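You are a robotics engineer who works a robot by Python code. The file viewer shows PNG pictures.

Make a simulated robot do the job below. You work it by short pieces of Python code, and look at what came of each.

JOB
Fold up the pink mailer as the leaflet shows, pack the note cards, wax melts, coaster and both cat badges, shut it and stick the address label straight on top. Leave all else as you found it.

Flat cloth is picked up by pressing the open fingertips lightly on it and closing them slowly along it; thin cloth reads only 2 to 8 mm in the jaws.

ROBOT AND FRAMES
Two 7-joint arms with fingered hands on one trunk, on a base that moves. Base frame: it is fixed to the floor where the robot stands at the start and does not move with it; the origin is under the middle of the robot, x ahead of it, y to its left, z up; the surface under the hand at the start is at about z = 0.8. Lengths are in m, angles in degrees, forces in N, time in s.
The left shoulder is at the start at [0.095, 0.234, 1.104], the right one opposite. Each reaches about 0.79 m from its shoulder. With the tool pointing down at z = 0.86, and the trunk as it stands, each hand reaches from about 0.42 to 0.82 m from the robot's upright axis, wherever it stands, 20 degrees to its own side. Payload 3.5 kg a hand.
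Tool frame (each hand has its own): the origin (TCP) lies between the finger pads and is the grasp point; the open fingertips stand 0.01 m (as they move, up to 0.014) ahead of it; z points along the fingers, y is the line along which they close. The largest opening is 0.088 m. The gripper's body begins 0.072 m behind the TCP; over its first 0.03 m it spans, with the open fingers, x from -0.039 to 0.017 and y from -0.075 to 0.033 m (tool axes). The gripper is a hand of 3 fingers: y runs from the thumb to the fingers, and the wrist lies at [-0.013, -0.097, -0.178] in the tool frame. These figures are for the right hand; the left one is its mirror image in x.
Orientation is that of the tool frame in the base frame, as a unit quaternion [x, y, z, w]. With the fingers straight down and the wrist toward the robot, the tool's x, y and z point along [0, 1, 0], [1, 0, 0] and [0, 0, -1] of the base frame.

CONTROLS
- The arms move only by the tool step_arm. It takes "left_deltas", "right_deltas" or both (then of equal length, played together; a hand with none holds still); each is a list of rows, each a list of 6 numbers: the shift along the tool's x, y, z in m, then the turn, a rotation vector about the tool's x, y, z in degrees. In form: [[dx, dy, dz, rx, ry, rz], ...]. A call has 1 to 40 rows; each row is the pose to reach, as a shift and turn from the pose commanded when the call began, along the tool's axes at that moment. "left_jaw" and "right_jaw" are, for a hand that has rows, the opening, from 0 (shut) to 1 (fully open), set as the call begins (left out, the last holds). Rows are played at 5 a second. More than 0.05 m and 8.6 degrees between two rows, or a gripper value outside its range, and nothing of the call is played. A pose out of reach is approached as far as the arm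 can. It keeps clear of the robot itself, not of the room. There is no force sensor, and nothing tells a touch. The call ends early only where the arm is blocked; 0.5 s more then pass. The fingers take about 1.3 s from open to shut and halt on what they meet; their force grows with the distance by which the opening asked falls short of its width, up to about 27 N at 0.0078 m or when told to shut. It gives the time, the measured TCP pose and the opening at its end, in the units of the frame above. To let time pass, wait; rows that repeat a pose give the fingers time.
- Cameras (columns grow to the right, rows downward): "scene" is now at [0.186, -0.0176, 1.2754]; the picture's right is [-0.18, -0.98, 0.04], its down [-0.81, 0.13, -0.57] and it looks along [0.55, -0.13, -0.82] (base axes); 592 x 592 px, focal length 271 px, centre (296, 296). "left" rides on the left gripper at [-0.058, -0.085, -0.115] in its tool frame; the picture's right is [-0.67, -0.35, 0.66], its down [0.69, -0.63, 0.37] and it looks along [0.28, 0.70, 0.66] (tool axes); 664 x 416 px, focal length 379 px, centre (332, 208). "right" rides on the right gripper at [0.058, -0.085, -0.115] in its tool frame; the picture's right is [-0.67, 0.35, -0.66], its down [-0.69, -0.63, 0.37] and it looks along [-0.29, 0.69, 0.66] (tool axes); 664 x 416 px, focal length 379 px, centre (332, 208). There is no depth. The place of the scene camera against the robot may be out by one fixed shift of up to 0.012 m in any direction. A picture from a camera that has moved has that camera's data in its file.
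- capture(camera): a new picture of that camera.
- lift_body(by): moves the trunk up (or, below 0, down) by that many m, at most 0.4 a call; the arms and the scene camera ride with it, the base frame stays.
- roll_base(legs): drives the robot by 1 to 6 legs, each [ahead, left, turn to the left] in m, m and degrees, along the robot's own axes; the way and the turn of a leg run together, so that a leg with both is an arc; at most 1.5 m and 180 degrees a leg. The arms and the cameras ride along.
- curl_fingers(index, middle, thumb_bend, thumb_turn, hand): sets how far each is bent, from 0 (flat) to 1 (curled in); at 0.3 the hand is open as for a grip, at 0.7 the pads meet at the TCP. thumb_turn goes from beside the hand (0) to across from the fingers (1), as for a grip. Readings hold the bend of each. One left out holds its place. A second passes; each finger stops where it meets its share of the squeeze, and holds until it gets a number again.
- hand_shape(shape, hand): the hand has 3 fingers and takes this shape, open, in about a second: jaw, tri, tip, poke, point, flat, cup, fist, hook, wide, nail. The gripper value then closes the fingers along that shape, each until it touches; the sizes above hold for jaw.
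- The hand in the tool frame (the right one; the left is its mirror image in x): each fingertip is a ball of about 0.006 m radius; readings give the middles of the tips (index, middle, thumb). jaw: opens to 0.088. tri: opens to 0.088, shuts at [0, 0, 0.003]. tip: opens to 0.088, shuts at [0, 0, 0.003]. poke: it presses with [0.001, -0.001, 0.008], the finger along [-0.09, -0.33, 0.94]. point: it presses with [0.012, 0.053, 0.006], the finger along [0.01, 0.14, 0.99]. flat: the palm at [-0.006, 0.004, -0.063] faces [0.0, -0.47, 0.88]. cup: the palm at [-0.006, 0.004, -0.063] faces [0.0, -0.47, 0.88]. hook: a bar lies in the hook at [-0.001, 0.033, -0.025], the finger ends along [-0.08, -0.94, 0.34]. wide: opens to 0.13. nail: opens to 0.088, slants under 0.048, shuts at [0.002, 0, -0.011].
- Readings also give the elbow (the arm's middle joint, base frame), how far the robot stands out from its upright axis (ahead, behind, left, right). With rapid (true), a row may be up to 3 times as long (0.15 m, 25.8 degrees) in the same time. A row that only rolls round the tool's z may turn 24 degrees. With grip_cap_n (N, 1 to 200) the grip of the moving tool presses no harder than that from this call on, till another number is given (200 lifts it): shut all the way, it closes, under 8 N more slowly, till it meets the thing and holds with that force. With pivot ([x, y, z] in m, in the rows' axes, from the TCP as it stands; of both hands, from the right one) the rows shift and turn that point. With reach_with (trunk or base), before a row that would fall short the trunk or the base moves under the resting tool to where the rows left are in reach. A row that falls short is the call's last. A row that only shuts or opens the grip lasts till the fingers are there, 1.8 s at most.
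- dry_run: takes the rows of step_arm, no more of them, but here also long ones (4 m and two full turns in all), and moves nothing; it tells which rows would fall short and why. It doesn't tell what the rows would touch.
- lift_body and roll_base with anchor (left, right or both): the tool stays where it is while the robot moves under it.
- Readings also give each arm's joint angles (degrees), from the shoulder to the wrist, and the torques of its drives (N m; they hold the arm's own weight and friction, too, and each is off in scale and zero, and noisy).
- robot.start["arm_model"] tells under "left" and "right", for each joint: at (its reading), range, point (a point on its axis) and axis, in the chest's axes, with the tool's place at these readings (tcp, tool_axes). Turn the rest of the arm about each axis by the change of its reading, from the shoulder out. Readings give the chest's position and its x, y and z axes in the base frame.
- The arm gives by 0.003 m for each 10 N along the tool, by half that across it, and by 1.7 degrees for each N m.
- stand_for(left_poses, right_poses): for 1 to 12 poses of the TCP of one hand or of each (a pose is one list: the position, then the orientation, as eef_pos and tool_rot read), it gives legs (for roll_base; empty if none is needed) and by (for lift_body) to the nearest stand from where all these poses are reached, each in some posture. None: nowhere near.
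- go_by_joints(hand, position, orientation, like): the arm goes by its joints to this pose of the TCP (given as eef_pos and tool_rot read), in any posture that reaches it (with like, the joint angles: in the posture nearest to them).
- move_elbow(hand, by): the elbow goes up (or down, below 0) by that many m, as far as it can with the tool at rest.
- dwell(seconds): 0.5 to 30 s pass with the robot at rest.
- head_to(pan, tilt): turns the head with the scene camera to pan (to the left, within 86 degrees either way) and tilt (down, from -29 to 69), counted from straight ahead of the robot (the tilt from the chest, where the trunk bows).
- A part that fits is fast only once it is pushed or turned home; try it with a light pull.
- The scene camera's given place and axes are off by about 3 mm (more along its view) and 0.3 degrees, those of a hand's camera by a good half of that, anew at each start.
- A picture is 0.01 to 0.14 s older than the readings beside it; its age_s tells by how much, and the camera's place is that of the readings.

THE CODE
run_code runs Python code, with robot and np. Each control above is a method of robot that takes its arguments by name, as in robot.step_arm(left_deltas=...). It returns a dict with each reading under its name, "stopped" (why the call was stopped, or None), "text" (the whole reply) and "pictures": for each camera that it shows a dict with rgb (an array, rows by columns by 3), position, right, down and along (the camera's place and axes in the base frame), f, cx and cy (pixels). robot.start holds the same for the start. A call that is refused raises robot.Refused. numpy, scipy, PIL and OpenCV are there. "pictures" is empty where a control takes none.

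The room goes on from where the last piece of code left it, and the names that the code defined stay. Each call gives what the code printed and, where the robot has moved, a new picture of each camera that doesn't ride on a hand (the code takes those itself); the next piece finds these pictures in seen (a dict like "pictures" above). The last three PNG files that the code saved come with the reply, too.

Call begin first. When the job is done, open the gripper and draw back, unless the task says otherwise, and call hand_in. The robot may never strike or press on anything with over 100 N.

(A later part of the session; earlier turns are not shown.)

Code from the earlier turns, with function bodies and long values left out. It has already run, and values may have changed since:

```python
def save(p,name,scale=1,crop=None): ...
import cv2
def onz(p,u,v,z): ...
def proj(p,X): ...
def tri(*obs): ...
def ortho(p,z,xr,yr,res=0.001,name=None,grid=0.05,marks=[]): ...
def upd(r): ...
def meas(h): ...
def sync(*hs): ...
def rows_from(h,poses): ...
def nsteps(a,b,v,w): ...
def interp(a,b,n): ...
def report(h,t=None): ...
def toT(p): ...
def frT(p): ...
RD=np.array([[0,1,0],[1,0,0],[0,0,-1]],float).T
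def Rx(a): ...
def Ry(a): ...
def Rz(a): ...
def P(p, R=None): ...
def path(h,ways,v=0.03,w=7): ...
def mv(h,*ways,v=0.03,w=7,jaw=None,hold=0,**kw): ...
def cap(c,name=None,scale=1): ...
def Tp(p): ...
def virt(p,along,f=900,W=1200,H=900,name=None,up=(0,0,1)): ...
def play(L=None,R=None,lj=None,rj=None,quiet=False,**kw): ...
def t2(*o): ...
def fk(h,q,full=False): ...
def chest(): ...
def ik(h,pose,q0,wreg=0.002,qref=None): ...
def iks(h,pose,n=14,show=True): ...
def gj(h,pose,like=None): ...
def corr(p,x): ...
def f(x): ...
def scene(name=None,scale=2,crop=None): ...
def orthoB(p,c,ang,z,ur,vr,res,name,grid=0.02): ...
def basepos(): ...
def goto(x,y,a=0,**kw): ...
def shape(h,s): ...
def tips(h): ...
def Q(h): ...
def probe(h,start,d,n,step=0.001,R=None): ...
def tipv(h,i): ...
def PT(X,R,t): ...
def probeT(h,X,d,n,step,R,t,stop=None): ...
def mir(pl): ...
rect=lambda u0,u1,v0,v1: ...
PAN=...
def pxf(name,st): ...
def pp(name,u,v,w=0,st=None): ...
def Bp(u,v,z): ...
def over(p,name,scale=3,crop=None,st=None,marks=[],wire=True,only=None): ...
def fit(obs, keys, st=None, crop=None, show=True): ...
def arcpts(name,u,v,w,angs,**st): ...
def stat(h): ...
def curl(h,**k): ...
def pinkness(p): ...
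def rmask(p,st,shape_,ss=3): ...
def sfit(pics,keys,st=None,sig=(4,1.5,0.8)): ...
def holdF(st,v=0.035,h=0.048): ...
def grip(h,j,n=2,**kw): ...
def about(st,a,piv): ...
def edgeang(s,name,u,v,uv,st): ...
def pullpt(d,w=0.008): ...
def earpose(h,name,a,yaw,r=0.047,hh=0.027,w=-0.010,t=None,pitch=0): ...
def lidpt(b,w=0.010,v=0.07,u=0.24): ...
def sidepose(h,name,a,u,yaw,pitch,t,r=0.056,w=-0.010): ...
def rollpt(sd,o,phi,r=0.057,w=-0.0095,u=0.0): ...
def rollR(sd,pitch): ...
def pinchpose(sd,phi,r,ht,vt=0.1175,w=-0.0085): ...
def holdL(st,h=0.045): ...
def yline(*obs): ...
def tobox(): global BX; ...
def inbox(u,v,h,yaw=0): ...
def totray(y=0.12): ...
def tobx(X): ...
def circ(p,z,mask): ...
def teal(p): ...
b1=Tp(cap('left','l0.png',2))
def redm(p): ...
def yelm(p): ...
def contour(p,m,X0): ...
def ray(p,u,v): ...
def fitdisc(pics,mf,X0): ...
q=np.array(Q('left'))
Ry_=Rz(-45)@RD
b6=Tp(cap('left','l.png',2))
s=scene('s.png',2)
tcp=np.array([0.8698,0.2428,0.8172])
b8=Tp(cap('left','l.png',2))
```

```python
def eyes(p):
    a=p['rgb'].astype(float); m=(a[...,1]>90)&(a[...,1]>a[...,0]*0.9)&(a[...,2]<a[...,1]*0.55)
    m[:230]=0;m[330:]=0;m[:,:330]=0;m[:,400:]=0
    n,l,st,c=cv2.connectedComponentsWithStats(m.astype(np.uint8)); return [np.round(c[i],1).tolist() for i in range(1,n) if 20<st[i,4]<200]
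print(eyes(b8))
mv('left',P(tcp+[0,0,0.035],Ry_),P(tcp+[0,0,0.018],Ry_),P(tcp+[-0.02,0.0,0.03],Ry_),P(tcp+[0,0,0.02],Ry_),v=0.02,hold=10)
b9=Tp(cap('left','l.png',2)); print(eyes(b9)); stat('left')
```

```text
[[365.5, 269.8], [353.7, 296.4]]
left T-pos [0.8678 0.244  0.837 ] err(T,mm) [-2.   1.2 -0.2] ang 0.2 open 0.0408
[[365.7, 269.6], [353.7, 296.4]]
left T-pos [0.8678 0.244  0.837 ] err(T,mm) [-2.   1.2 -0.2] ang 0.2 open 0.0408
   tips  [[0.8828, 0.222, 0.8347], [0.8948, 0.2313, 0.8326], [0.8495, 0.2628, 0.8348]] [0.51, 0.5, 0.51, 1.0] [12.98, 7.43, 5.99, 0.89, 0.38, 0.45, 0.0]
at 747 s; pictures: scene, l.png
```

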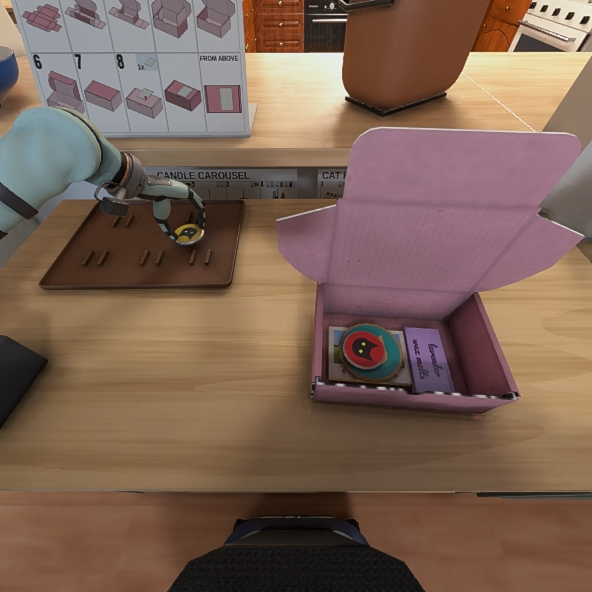

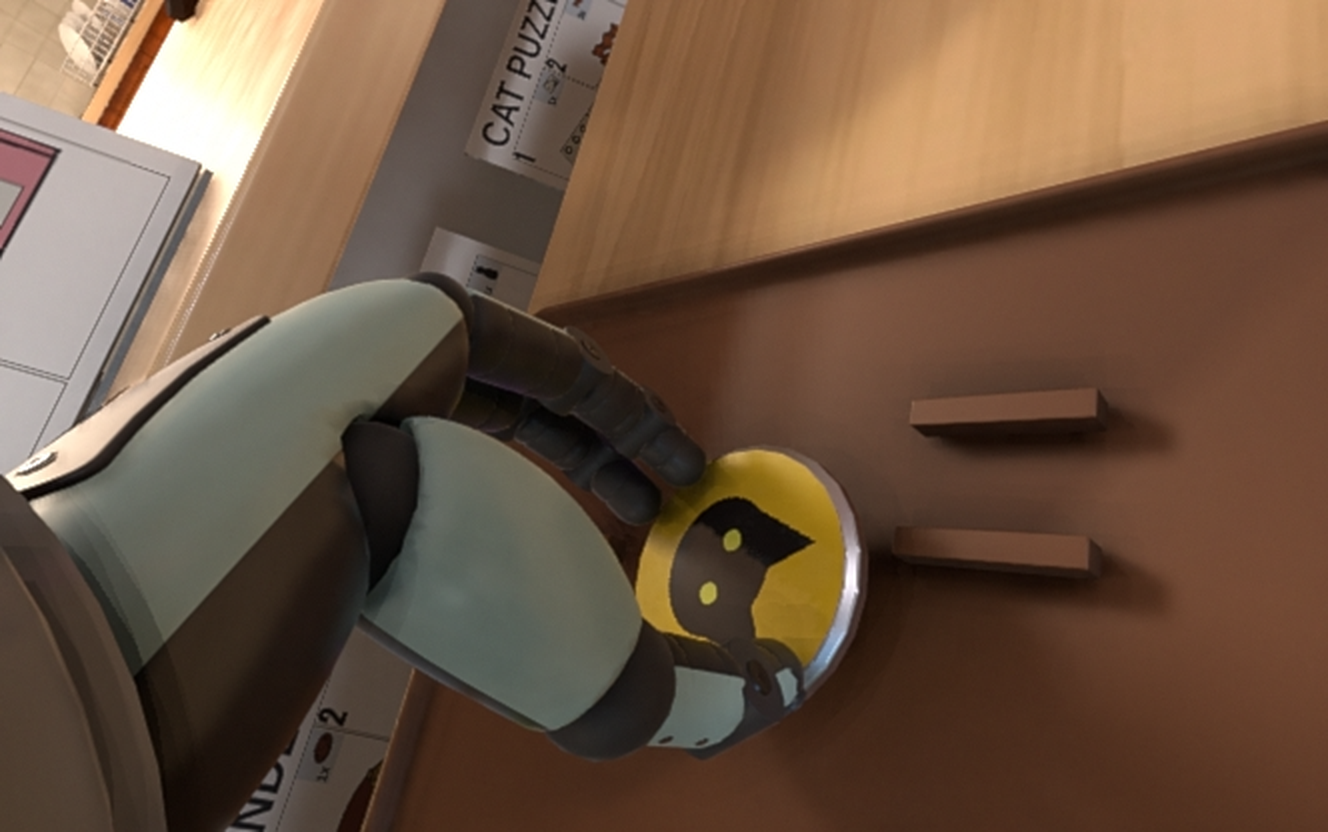

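```python
q=np.array(Q('left'))
for h in (0.11,0.04): print(ik('left',inbox(-0.004,-0.041,h,-40),q,qref=q))
mv('left',P([0.84,0.24,0.85],Ry_),P([0.72,0.20,0.85],Ry_),P([0.635,0.13,0.86],Ry_),P([0.63,0.09,0.905],Ry_),inbox(-0.004,0.03,0.108,-40),inbox(-0.004,-0.041,0.09,-40),inbox(-0.004,-0.041,0.06,-40),v=0.014)
stat('left');print(Q('left'))
p=Tp(cap('left','l.png',2))
s=scene('s.png',4,(270,230,540,430))
```

```text
{'q': array([116.,  20., -66., 104.,  94., -96.,  95.]), 'ep': np.float64(0.0), 'ea': np.float64(0.0), 'margin': 40, 'elbow': array([0.626, 0.219, 1.05 ])}
{'q': array([ 102.,   15.,  -65.,  106.,   82., -101.,   95.]), 'ep': np.float64(0.0), 'ea': np.float64(0.0), 'margin': 38, 'elbow': array([0.625, 0.217, 0.966])}
left T-pos [ 0.6177 -0.1351  0.8587] err(T,mm) [ 0.9 -0.   0. ] ang 0.3 open 0.0407
left T-pos [ 0.6177 -0.1351  0.8587] err(T,mm) [ 0.9 -0.   0. ] ang 0.3 open 0.0407
   tips  [[0.6326, -0.1571, 0.8564], [0.6446, -0.1479, 0.8543], [0.5994, -0.1164, 0.8565]] [0.51, 0.5, 0.51, 1.0] [11.41, 4.46, 6.24, -0.1, -0.04, 0.07, -0.01]
[110.3, 19.0, -69.1, 106.5, 86.4, -95.0, 96.8]
at 757 s; pictures: scene, l.png, s.png
```

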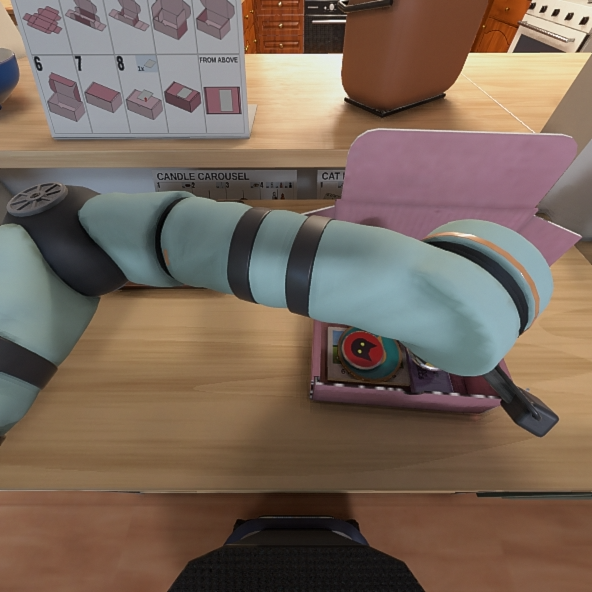

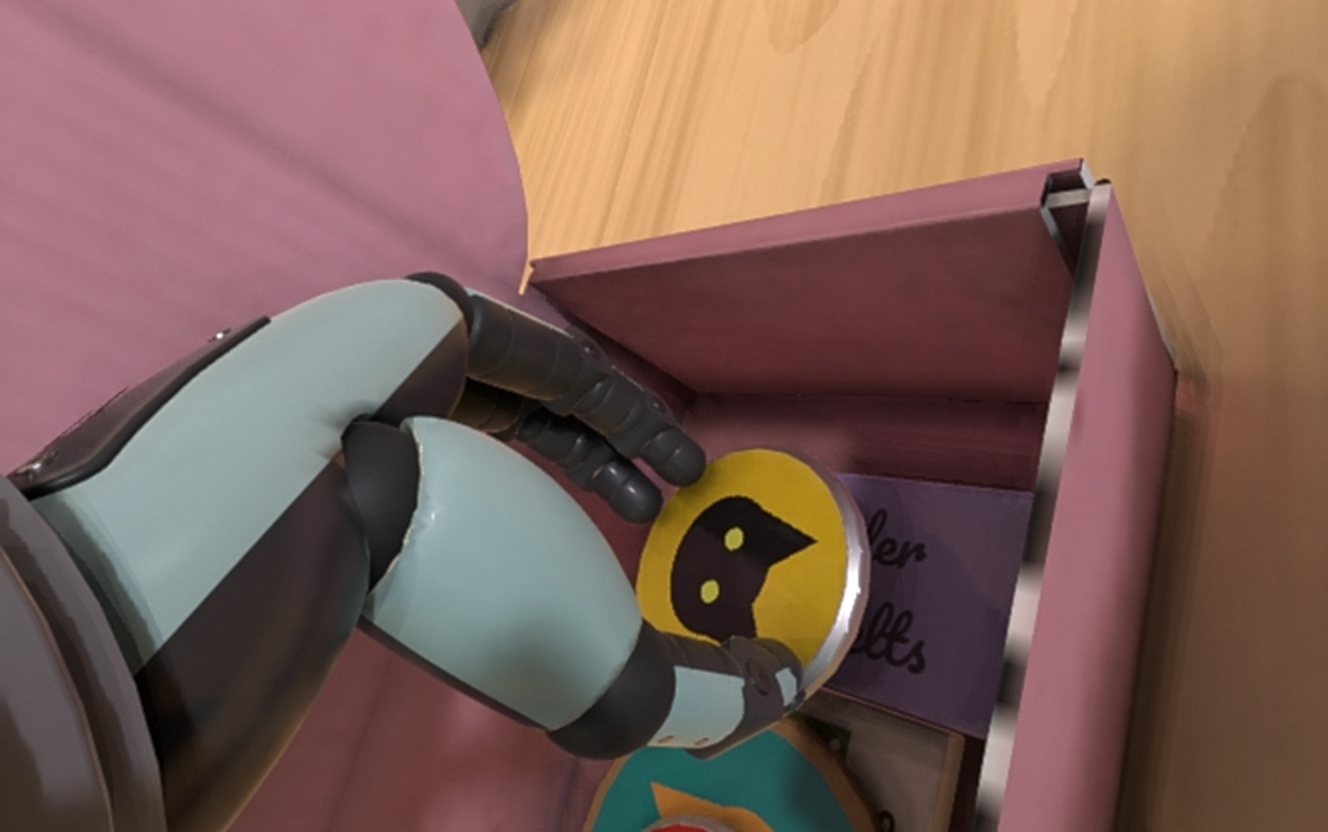

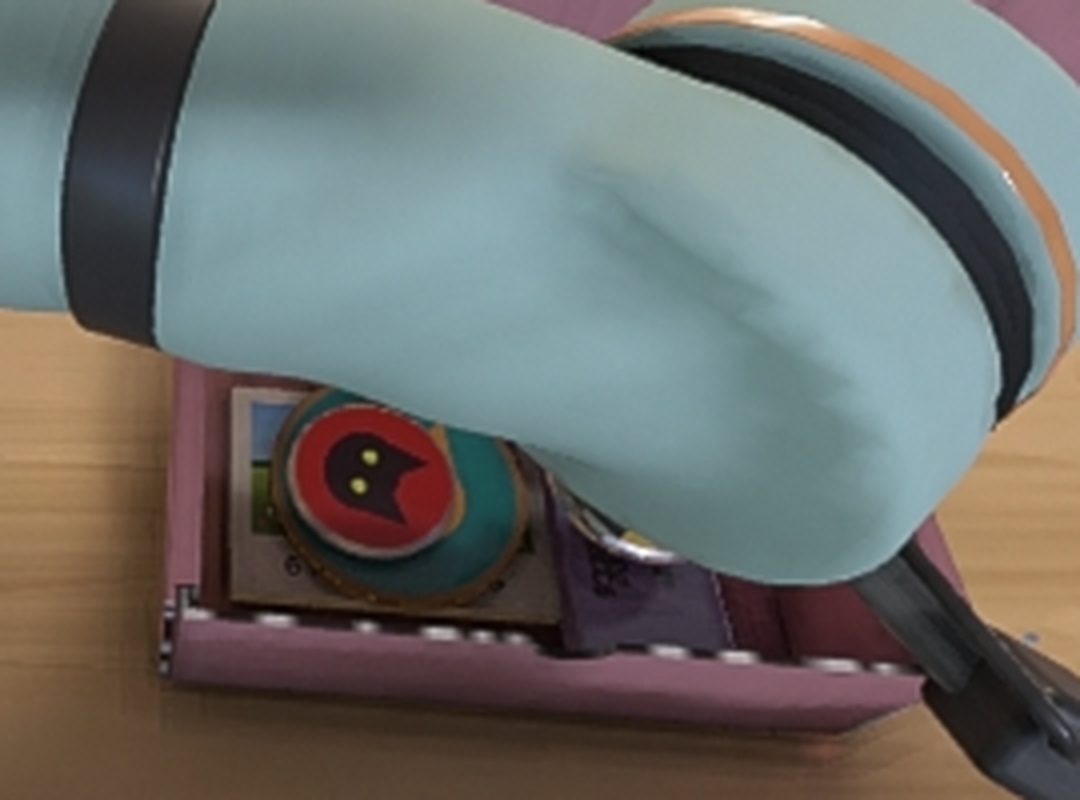

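```python
mv('left',inbox(-0.004,-0.042,0.0405,-40),v=0.004,hold=1)
stat('left')
grip('left',0.55,3)
grip('left',0.62,2)
mv('left',inbox(-0.004,-0.042,0.06,-40),v=0.007)
mv('left',inbox(-0.008,-0.03,0.12,-40),v=0.02)
p=Tp(cap('left','l.png',2))
mv('left',inbox(-0.02,0.05,0.125,-45),P([0.60,0.20,0.93],Rz(-45)@RD),v=0.025)
s=scene('s.png',3,(230,100,592,440))
BX=sfit(s,['x','y','a','B','lid','tuck'],sig=(3,1.5,0.8))
print(PAN)
```

```text
left T-pos [ 0.6175 -0.1358  0.8395] err(T,mm) [0.8 0.3 0.3] ang 0.3 open 0.0407
left T-pos [ 0.6175 -0.1358  0.8395] err(T,mm) [0.8 0.3 0.3] ang 0.3 open 0.0407
   tips  [[0.6324, -0.1578, 0.8372], [0.6444, -0.1486, 0.8351], [0.5992, -0.117, 0.8373]] [0.51, 0.5, 0.51, 1.0] [11.73, 4.25, 6.32, -0.11, -0.12, 0.13, -0.02]
left opening 0.0473 [[-0.0056, 0.0298, 0.0028], [0.0097, 0.0314, 0.003], [0.0, -0.0312, 0.0019]]
left opening 0.0531 [[-0.0048, 0.0327, 0.0029], [0.0104, 0.033, 0.0033], [-0.0001, -0.0341, 0.0028]]
left T-pos [ 0.6177 -0.1369  0.8584] err(T,mm) [ 1.1 -0.8 -0.3] ang 0.3 open 0.0531
left T-pos [ 0.6144 -0.1231  0.9196] err(T,mm) [0.7 0.7 0.9] ang 0.3 open 0.0531
left T-pos [0.5999 0.2012 0.929 ] err(T,mm) [-0.1  1.2 -1. ] ang 0.3 open 0.0531
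{'x': 0.6235, 'y': -0.0947, 'a': -5.1, 'B': 92.1, 'lid': -1.7, 'tuck': 2.1}
{'base': (None, None, None, [(-0.0695, -0.1085), (-0.0695, 0.1085), (0.0695, 0.1085), (0.0695, -0.1085)]), 'F': ('base', (-0.0695, 0), (-1, 0), [(-0.0695, -0.105), (-0.0695, 0.105), (-0.1425, 0.105), (-0.1425, -0.105)]), 'B': ('base', (0.0695, 0), (1, 0), [(0.0695, -0.105), (0.0695, 0.105), (0.1435, 0.105), (0.1435, -0.105)]), 'lid': ('B', (0.1435, 0), (1, 0), [(0.1435, -0.096), (0.1435, 0.096), (0.278, 0.096), (0.278, -0.096)]), 'tuck': ('lid', (0.278, 0), (1, 0), [(0.278, -0.092), (0.278, 0.092), (0.333, 0.091), (0.347, 0.078), (0.347, -0.078), (0.333, -0.091)]), 'eFL': ('F', (0, 0.105), (0, 1), [(-0.072, 0.105), (-0.072, 0.167), (-0.075, 0.17), (-0.125, 0.17), (-0.139, 0.146), (-0.141, 0.105)]), 'eBL': ('B', (0, 0.105), (0, 1), [(0.072, 0.105), (0.072, 0.167), (0.075, 0.17), (0.125, 0.17), (0.139, 0.146), (0.141, 0.105)]), 'wL': ('lid', (0, 0.096), (0, 1), [(0.146, 0.096), (0.152, 0.117), (0.173, 0.141), (0.203, 0.161), (0.25, 0.161), (0.272, 0.096)]), 'oL': ('base', (0, 0.1085), (0, 1), [(-0.071, 0.1085), (-0.071, 0.183), (0.071, 0.183), (0.071, 0.1085)]), 'sL': ('oL', (0, 0.183), (0, 1), [(-0.066, 0.183), (-0.066, 0.189), (0.066, 0.189), (0.066, 0.183)]), 'iL': ('sL', (0, 0.189), (0, 1), [(-0.064, 0.189), (-0.064, 0.26), (0.064, 0.26), (0.064, 0.189)]), 'eFR': ('F', (0, -0.105), (0, -1), [(-0.072, -0.105), (-0.072, -0.167), (-0.075, -0.17), (-0.125, -0.17), (-0.139, -0.146), (-0.141, -0.105)]), 'eBR': ('B', (0, -0.105), (0, -1), [(0.072, -0.105), (0.072, -0.167), (0.075, -0.17), (0.125, -0.17), (0.139, -0.146), (0.141, -0.105)]), 'wR': ('lid', (0, -0.096), (0, -1), [(0.146, -0.096), (0.152, -0.117), (0.173, -0.141), (0.203, -0.161), (0.25, -0.161), (0.272, -0.096)]), 'oR': ('base', (0, -0.1085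), (0, -1), [(-0.071, -0.1085), (-0.071, -0.183), (0.071, -0.183), (0.071, -0.1085)]), 'sR': ('oR', (0, -0.183), (0, -1), [(-0.066, -0.183), (-0.066, -0.189), (0.066, -0.189), (0.066, -0.183)]), 'iR': ('sR', (0, -0.189), (0, -1), [(-0.064, -0.189), (-0.064, -0.26), (0.064, -0.26), (0.064, -0.189)])}
at 766 s; pictures: scene, l.png, s.png
```

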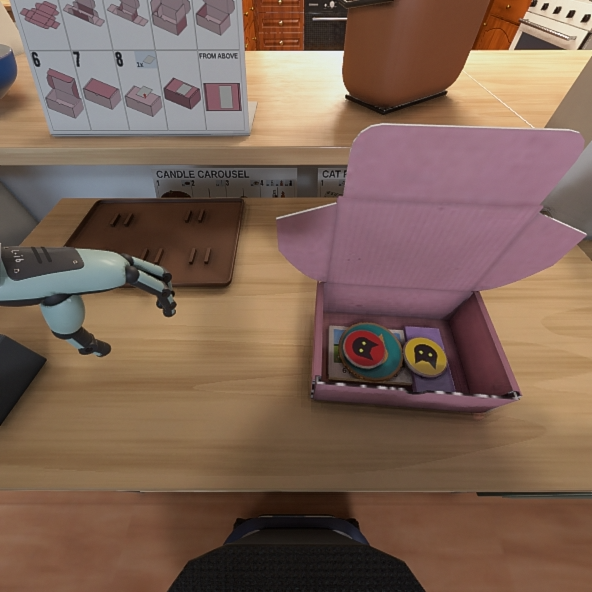

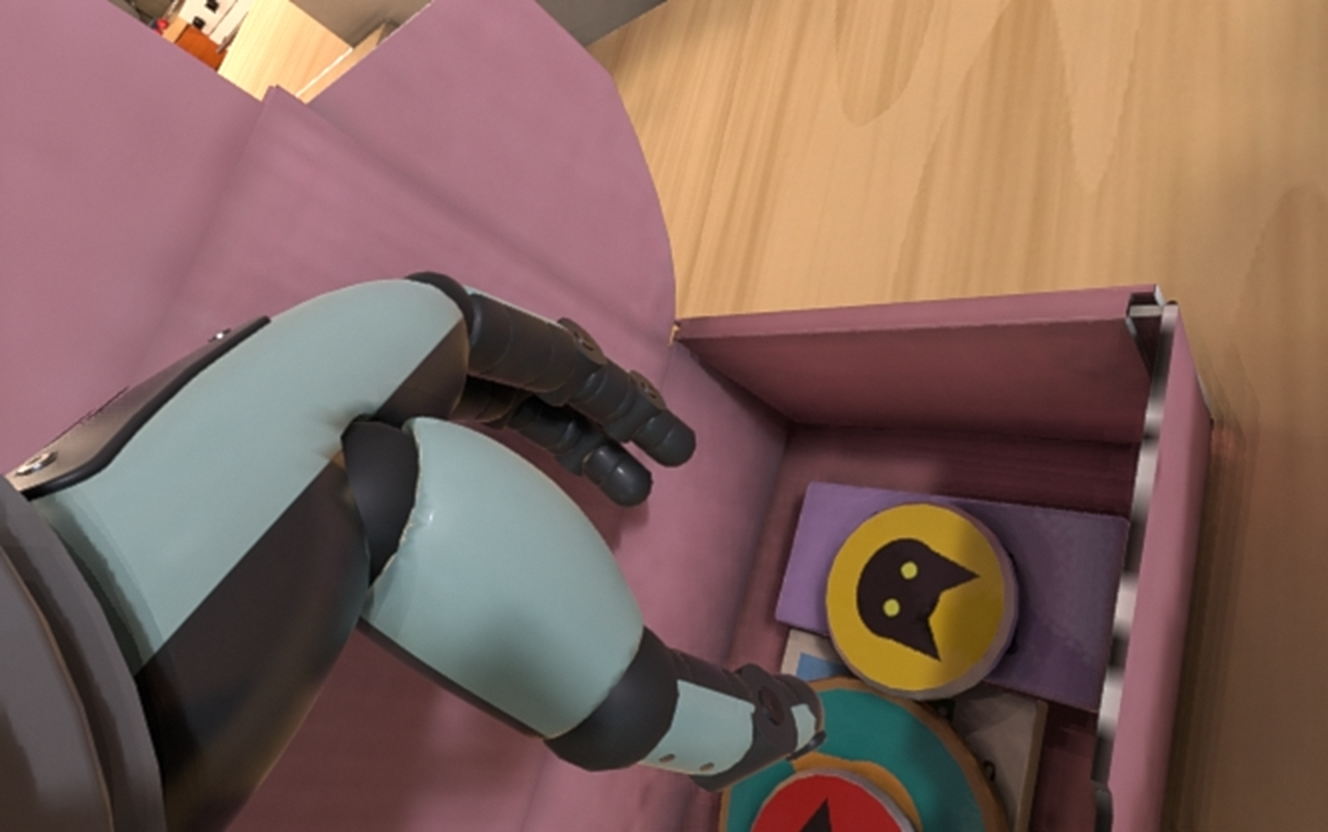

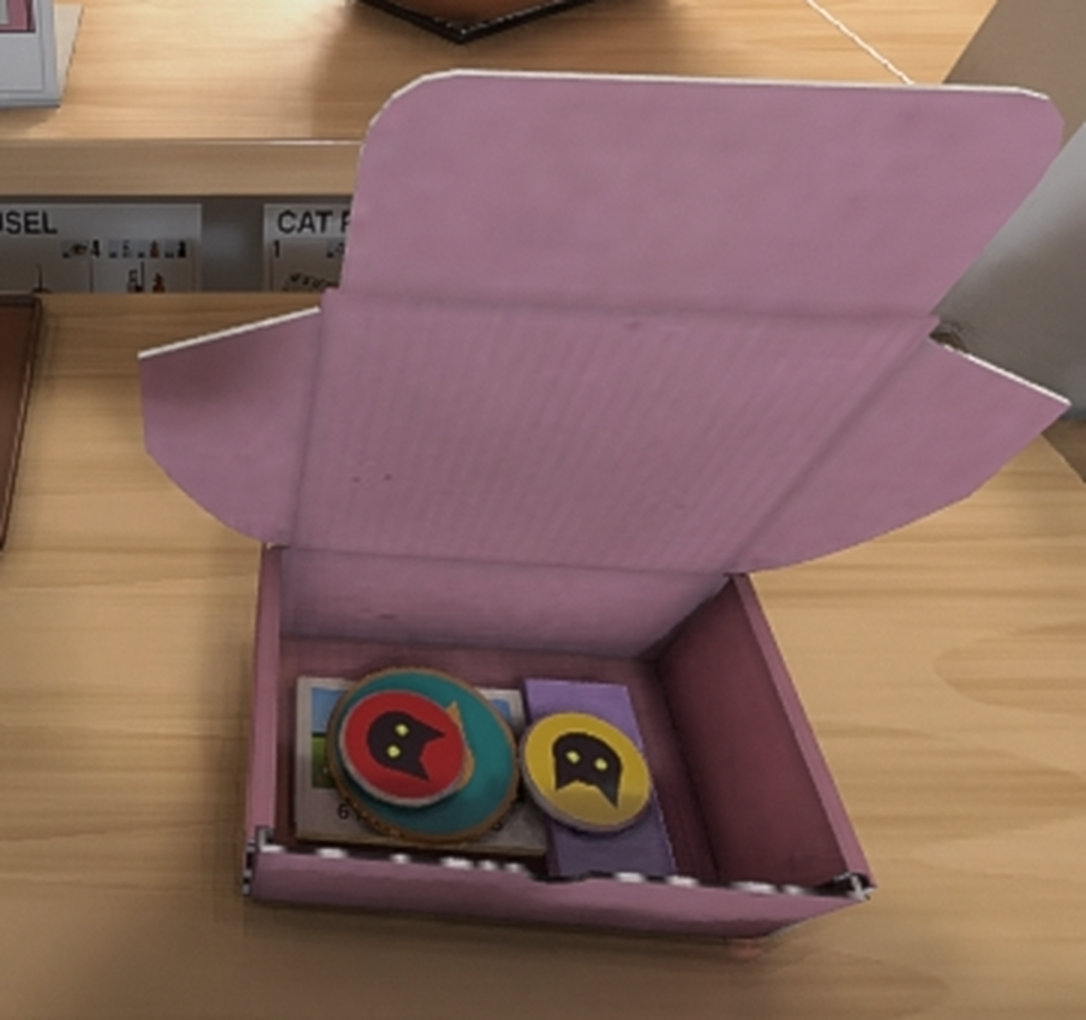

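```python
goto(0.075,-0.047,-5)
s=scene('s.png',2)
BX=sfit(s,['x','y','a','B','lid','tuck','wL','wR'],st={**BX,'wL':0,'wR':0},sig=(3,1.5,0.8))
over(s,'o.png',4,(170,70,430,350))
stat('left');stat('right');print(Q('left'),Q('right')); print(chest())
```

```text
base [ 0.069  -0.0458 -4.7   ] None
{'x': 0.624, 'y': -0.0954, 'a': -5.1, 'B': 93.6, 'lid': -1.5, 'tuck': -3.4, 'wL': -3.5, 'wR': -3.2}
left T-pos [0.4847 0.0849 0.93  ] err(T,mm) [0. 0. 0.] ang 0.0 open 0.0531
   tips  [[0.5023, 0.057, 0.9272], [0.5141, 0.0666, 0.9268], [0.4624, 0.1107, 0.9271]] [0.45, 0.45, 0.47, 1.0] [5.39, 6.68, 4.25, -2.25, 0.06, 0.21, -0.04]
right T-pos [ 0.3707 -0.5211  1.0192] err(T,mm) [0. 0. 0.] ang 0.0 open 0.0471
   tips  [[0.3926, -0.5003, 1.015], [0.4005, -0.5116, 1.0155], [0.3457, -0.5386, 1.0172]] [0.48, 0.48, 0.5, 1.0] [1.25, 11.05, 3.31, -0.78, 0.06, 0.41, -0.03]
[75.4, 89.8, -24.2, 144.1, 119.5, -83.0, 59.3] [-10.6, 81.2, 79.5, 109.0, 165.4, -131.0, 30.6]
(array([ 0.1213, -0.0903,  1.0026]), array([[ 0.8734,  0.3752,  0.3105],
       [-0.353 ,  0.927 , -0.1272],
       [-0.3356,  0.0015,  0.942 ]]))
at 768 s; pictures: scene, s.png, o.png
```

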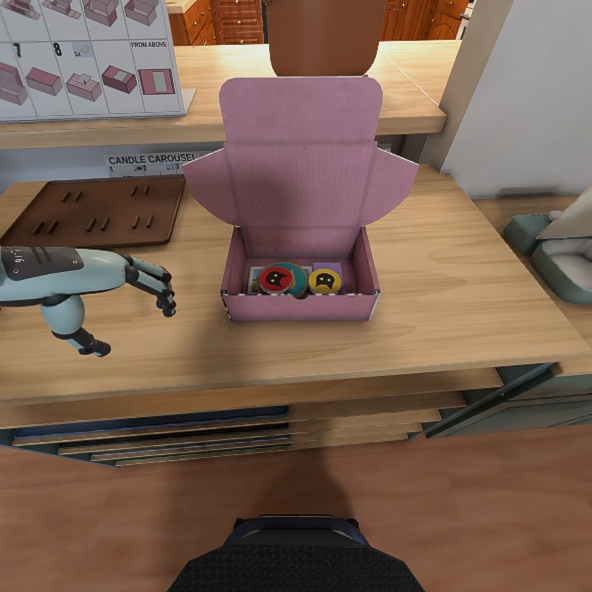

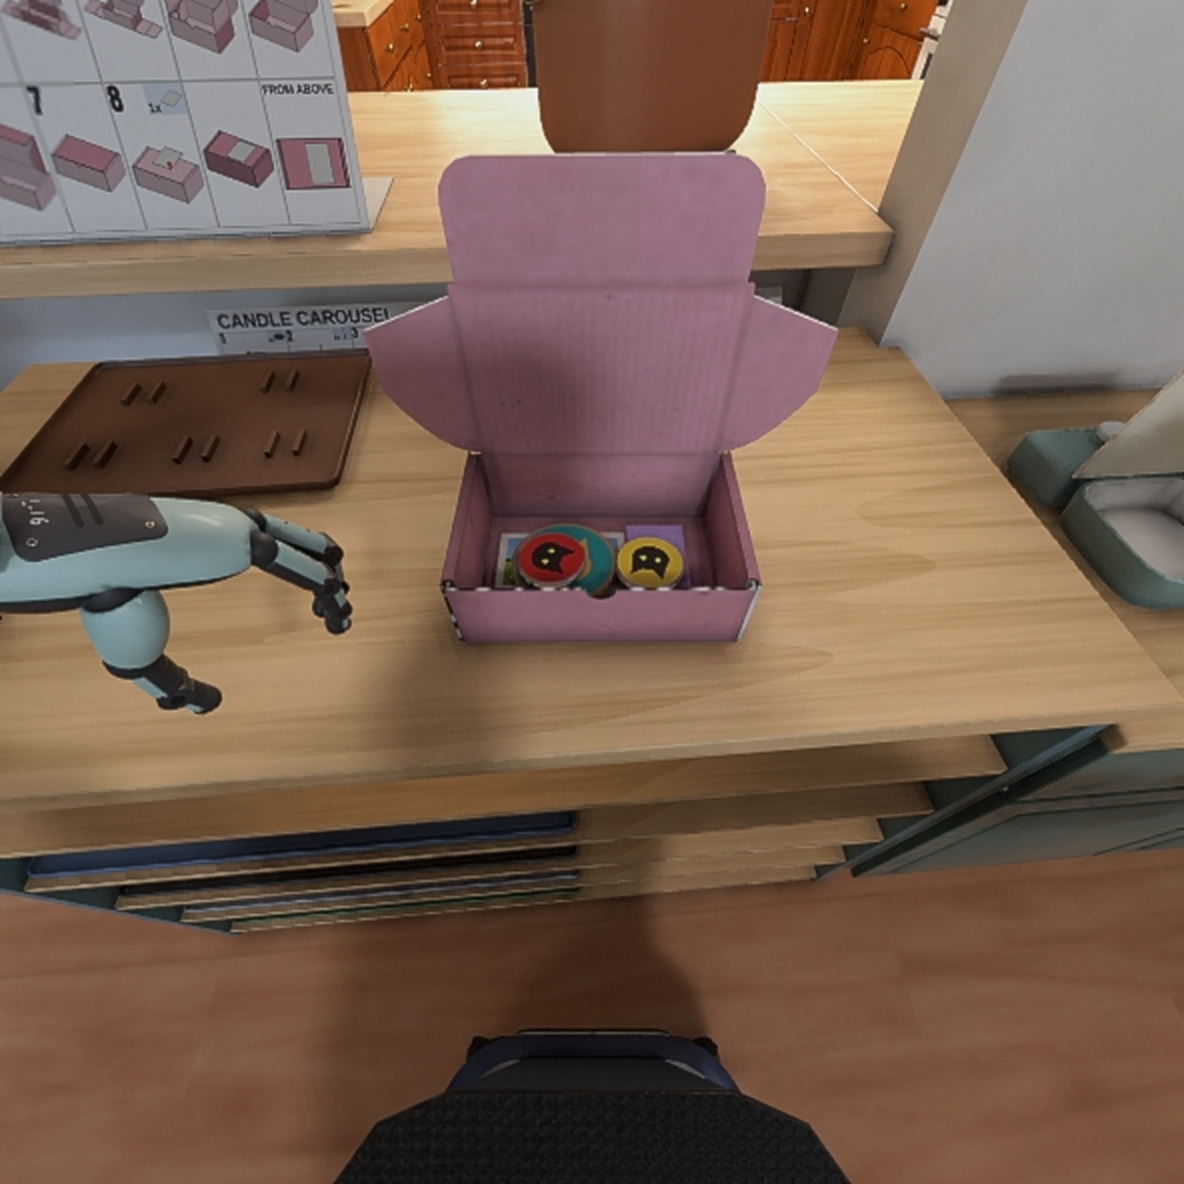

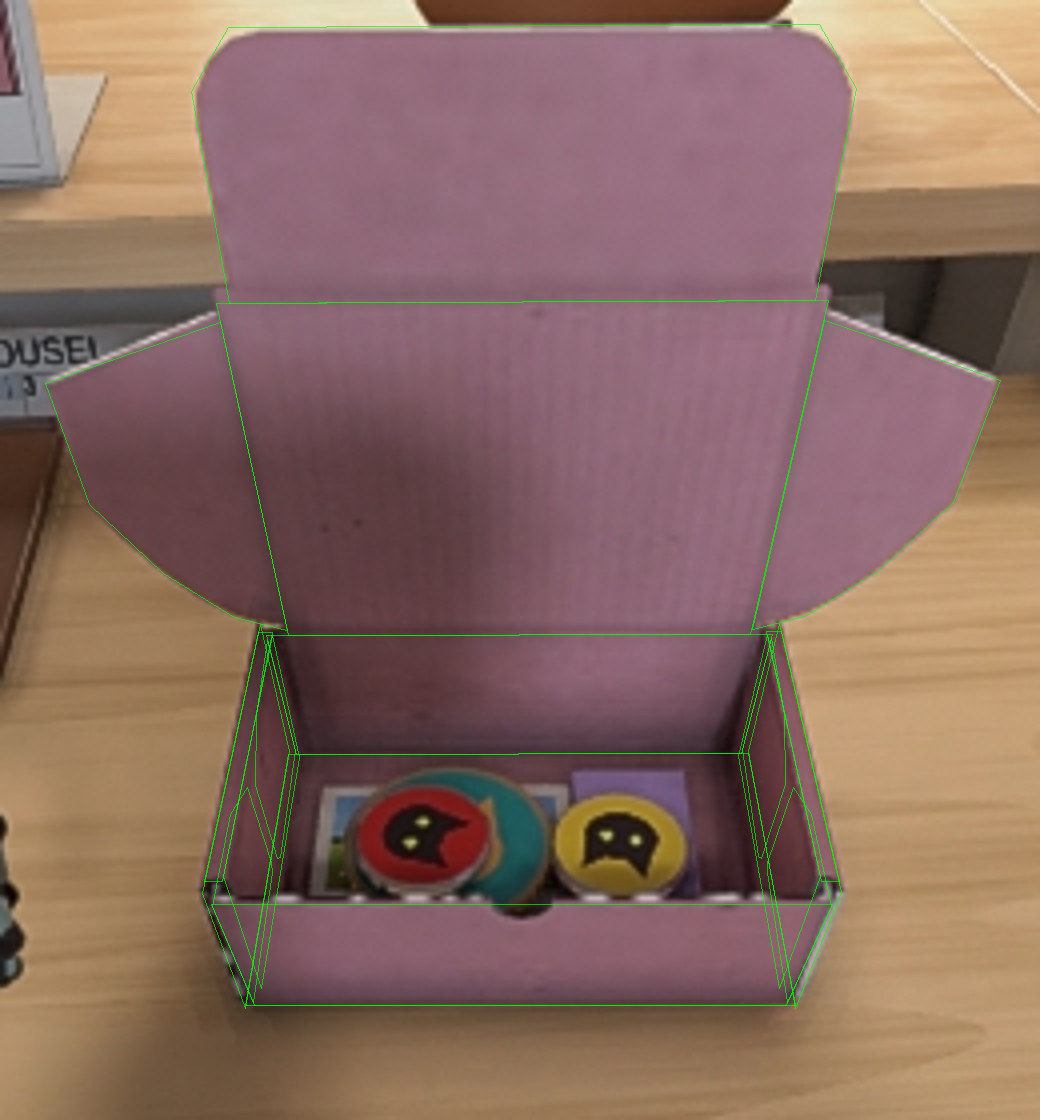

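```python
BX.update(B=92,lid=-1,tuck=1,wL=0,wR=0,F=88)
def frame(name,st): return pxf(name,st)[0]
def tuckpose(tau,lag=0,gam=30,r=0.045,v=-0.055,back=0,st=None,flip=False):
    st=st or BX
    X=pp('tuck',0.280+r,v,0,{**st,'tuck':tau}); F=frame('tuck',{**st,'tuck':tau-lag})
    g=np.radians(gam); z=F@np.array([-np.cos(g),np.sin(g),0]); y=F@np.array([0,0,1 if flip else -1]); R=np.c_[np.cross(y,z),y,z]
    return P(X-z*(0.003+back),R)
def wingpose(sg,th,lag=0,gam=0,r=0.045,a=0.083,back=0,st=None):
    st=st or BX; n='wL' if sg>0 else 'wR'
    X=pp(n,0.1435+a,sg*(0.096+r),0,{**st,n:th}); F=frame(n,{**st,n:th-lag})
    g=np.radians(gam); z=F@np.array([-np.sin(g),-sg*np.cos(g),0]); y=F@np.array([0,0,-1]); R=np.c_[np.cross(y,z),y,z]
    return P(X-z*(0.003+back),R)
def wrist(h,pose): return toT(pose[0]+pose[1]@np.array([0.013 if h=='left' else -0.013,-0.097,-0.178]))
def track(h,poses,q0):
    q=np.array(q0,float)
    for ps in poses:
        s_=ik(h,ps,q,qref=q); q=s_['q']; print('   ',s_['q'],s_['ep'],s_['ea'],'m',s_['margin'],'el',s_['elbow'],'wr',wrist(h,ps).round(3))
for gam in (0,45,90):
    print('tuck gam',gam)
    sols=iks('right',tuckpose(0,0,gam),n=8,show=False)
    for so in sols[:2]:
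        track('right',[tuckpose(t,t*0.15,gam) for t in (0,35,70,105)],so['q']); print()
for gam in (0,30):
    print('wing gam',gam)
    sols=iks('left',wingpose(1,0,0,gam),n=8,show=False)
    for so in sols[:2]:
        track('left',[wingpose(1,t,t*0.28,gam) for t in (0,35,70,100)],so['q']); print()
```

```text
tuck gam 0
    [ 127.   50.  -68.   85.  113. -111.   99.] 0.0 0.0 m 43 el [ 0.438 -0.389  1.138] wr [ 0.582 -0.16   1.233]
    [ 121.   57.  -68.  117.   82. -112.  122.] 0.0 0.0 m 27 el [ 0.428 -0.431  1.114] wr [ 0.48  -0.151  1.151]
    [ 110.   54.  -77.  133.   48. -130.  142.] 0.0 0.0 m 11 el [ 0.444 -0.432  1.056] wr [ 0.434 -0.147  1.027]
    [ 103.   47.  -96.  124.   12. -144.  158.] 0.0 0.0 m 14 el [ 0.457 -0.415  1.004] wr [ 0.457 -0.149  0.896]

    [ 142.   52.  -91.   85. -117.   93. -143.] 0.0 0.0 m 28 el [ 0.408 -0.384  1.191] wr [ 0.582 -0.16   1.233]
    [ 141.   60.  -92.  118. -155.   95. -112.] 0.0 0.0 m 9 el [ 0.392 -0.422  1.185] wr [ 0.48  -0.151  1.151]
    [ 169.   30. -134.  124. -163.   97.  -64.] 16.4 11.7 m 1 el [ 0.345 -0.257  1.273] wr [ 0.434 -0.147  1.027]
    [ 169.   -7. -146.  120. -163.  128.  -43.] 38.0 15.4 m 1 el [ 0.329 -0.084  1.194] wr [ 0.457 -0.149  0.896]

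tuck gam 45
    [ 99.  62. -42. 100. 101. -75.  99.] 0.0 0.0 m 44 el [ 0.413 -0.481  1.037] wr [ 0.572 -0.284  1.171]
    [ 79.  62. -30. 122.  62. -63. 101.] 0.0 0.0 m 22 el [ 0.388 -0.507  0.966] wr [ 0.5   -0.277  1.098]
    [ 57.  51. -23. 130.  16. -44.  89.] 0.0 0.0 m 14 el [ 0.354 -0.491  0.853] wr [ 0.476 -0.275  0.997]
    [ 41.  28. -14. 118. -16.   3.  55.] 0.0 0.0 m 26 el [ 0.303 -0.413  0.747] wr [ 0.508 -0.278  0.897]

    [ 114.   70.  -66.  100. -105.   58. -116.] 0.0 0.0 m 44 el [ 0.388 -0.491  1.096] wr [ 0.572 -0.284  1.171]
    [  94.   74.  -52.  123. -152.   50.  -93.] 0.0 0.0 m 12 el [ 0.368 -0.525  1.038] wr [ 0.5   -0.277  1.098]
    [  49.   17.   -1.  129. -163.   56. -171.] 1.9 1.3 m 1 el [ 0.346 -0.357  0.753] wr [ 0.476 -0.275  0.997]
    [  41.   30.  -15.  118. -156.   -3. -161.] 0.0 0.0 m 8 el [ 0.305 -0.419  0.751] wr [ 0.508 -0.278  0.897]

tuck gam 90
    [  71.   60.  -29.  107. -110.   27.  -94.] 0.0 0.0 m 37 el [ 0.377 -0.508  0.928] wr [ 0.57  -0.327  1.039]
    [  68.   64.  -39.  109. -118.   -7.  -93.] 0.0 0.0 m 35 el [ 0.36  -0.523  0.93 ] wr [ 0.563 -0.327  0.984]
    [  67.   60.  -44.  102. -130.  -36.  -96.] 0.0 0.0 m 34 el [ 0.365 -0.511  0.908] wr [ 0.587 -0.329  0.932]
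    [  69.   53.  -46.   86. -139.  -66.  -98.] 0.0 0.0 m 25 el [ 0.389 -0.481  0.893] wr [ 0.636 -0.333  0.897]

    [ 75.  65. -37. 107.  83. -20. 101.] 0.0 0.0 m 37 el [ 0.373 -0.518  0.955] wr [ 0.57  -0.327  1.039]
    [ 69.  64. -39. 109.  59.   7.  82.] 0.0 0.0 m 35 el [ 0.36  -0.523  0.931] wr [ 0.563 -0.327  0.984]
    [ 67.  60. -44. 102.  31.  36.  66.] 0.0 0.0 m 42 el [ 0.365 -0.511  0.908] wr [ 0.587 -0.329  0.932]
    [ 69.  53. -46.  86.   5.  66.  46.] 0.0 0.0 m 58 el [ 0.389 -0.481  0.893] wr [ 0.636 -0.333  0.897]

wing gam 0
    [ 91.  81. -83. 104.  56.  25. 112.] 0.0 0.0 m 40 el [0.416 0.409 1.028] wr [0.622 0.228 0.941]
    [ 113.   82. -111.  128.  130.   56.   27.] 0.0 0.0 m 16 el [0.417 0.397 1.081] wr [0.522 0.17  0.939]
    [ 120.   63. -114.  137.  136.  115.   -5.] 0.0 0.0 m 7 el [0.479 0.312 1.096] wr [0.46  0.072 0.938]
    [ 136.   36. -121.  127.  149.  151.  -10.] 0.0 0.0 m 13 el [0.494 0.166 1.146] wr [ 0.449 -0.028  0.938]

    [  94.   82.  -87.  104. -108.  -27.  -57.] 0.0 0.0 m 40 el [0.418 0.407 1.036] wr [0.622 0.228 0.941]
    [ 113.   83. -110.  128.  -20.  -56. -123.] 0.0 0.0 m 16 el [0.417 0.397 1.08 ] wr [0.522 0.17  0.939]
    [ 105.   66.  -96.  137.   27. -112. -123.] 0.0 0.0 m 7 el [0.476 0.34  1.042] wr [0.46  0.072 0.938]
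    [  76.   37.  -60.  127.   38. -156. -130.] 0.0 0.0 m 8 el [0.486 0.25  0.873] wr [ 0.449 -0.028  0.938]

wing gam 30
    [ 66.  68. -27. 105. 101. -49.  77.] 0.0 0.0 m 39 el [0.422 0.399 0.942] wr [0.618 0.211 1.033]
    [ 59.  61. -20. 127.  63. -77. 133.] 0.0 0.0 m 17 el [0.42  0.385 0.899] wr [0.527 0.154 1.032]
    [  64.   35.  -24.  134.   56. -134.  169.] 0.0 0.0 m 3 el [0.459 0.27  0.836] wr [0.471 0.06  1.031]
    [  64.    4.  -24.  123.   29. -157.  171.] 0.0 0.0 m 1 el [0.43  0.118 0.79 ] wr [ 0.463 -0.034  1.031]

    [  73.   75.  -40.  105.  -96.   39. -126.] 0.0 0.0 m 39 el [0.417 0.409 0.981] wr [0.618 0.211 1.033]
    [  66.   70.  -30.  127. -157.   68.  -78.] 0.0 0.0 m 7 el [0.416 0.405 0.948] wr [0.527 0.154 1.032]
    [ 166.   47. -146.  133. -163.   68.   15.] 2.3 1.5 m 1 el [0.394 0.211 1.265] wr [0.471 0.06  1.031]
    [ 165.   31. -136.  124. -139.   85.   12.] 0.0 0.0 m 5 el [0.397 0.125 1.26 ] wr [ 0.463 -0.034  1.031]
at 768 s; pictures: none, as the robot has not moved
```

```python
GAM=72
ps=tuckpose(0,0,GAM,v=-0.068,back=0.10)
far=(frT([0.50,-0.40,1.08]),ps[1])
print(ik('right',far,[75,65,-37,107,83,-20,101],qref=np.array([75,65,-37,107,83,-20,101])))
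hp=holdL(BX,0.05); up=(hp[0]+[0,0,0.065],hp[1])
mv('left',P([0.55,0.07,0.93],Rz(-70)@RD),up,v=0.025,jaw=0.36,grip_cap_n=200)
gj('right',far,[75,75,-37,125,83,-20,101])
mv('right',ps,v=0.025,jaw=0.5,grip_cap_n=200)
print(Q('left'),Q('right'))
pl=Tp(cap('left','l.png',2)); pr=Tp(cap('right'))
s=scene()
over(pl,'l.png',2); over(pr,'r.png',2); over(s,'s.png',2)
```

```text
{'q': array([ 28.,  68.,  43., 113., 141., -87.,  84.]), 'ep': np.float64(0.0), 'ea': np.float64(0.0), 'margin': 23, 'elbow': array([ 0.214, -0.574,  0.892])}
left T-pos [0.6342 0.0091 0.9123] err(T,mm) [ 0.8 -0.6 -1.4] ang 0.2 open 0.031
right T-pos [ 0.5001 -0.4008  1.0806] err(T,mm) [ 0.1 -0.8  0.6] ang 0.3 open 0.0473
None [63.4, 138.2, -53.8, 114.8, 13.3, 56.9, 146.6]
right T-pos [ 0.6715 -0.2675  1.0851] err(T,mm) [-0.6 -1.2 -0.9] ang 0.2 open 0.0443
[86.4, 52.6, -35.1, 93.6, 135.2, -104.6, 1.2] [-14.0, 139.7, 29.7, 93.1, 31.4, 33.9, 153.9]
at 775 s; pictures: scene, l.png, r.png, s.png
```

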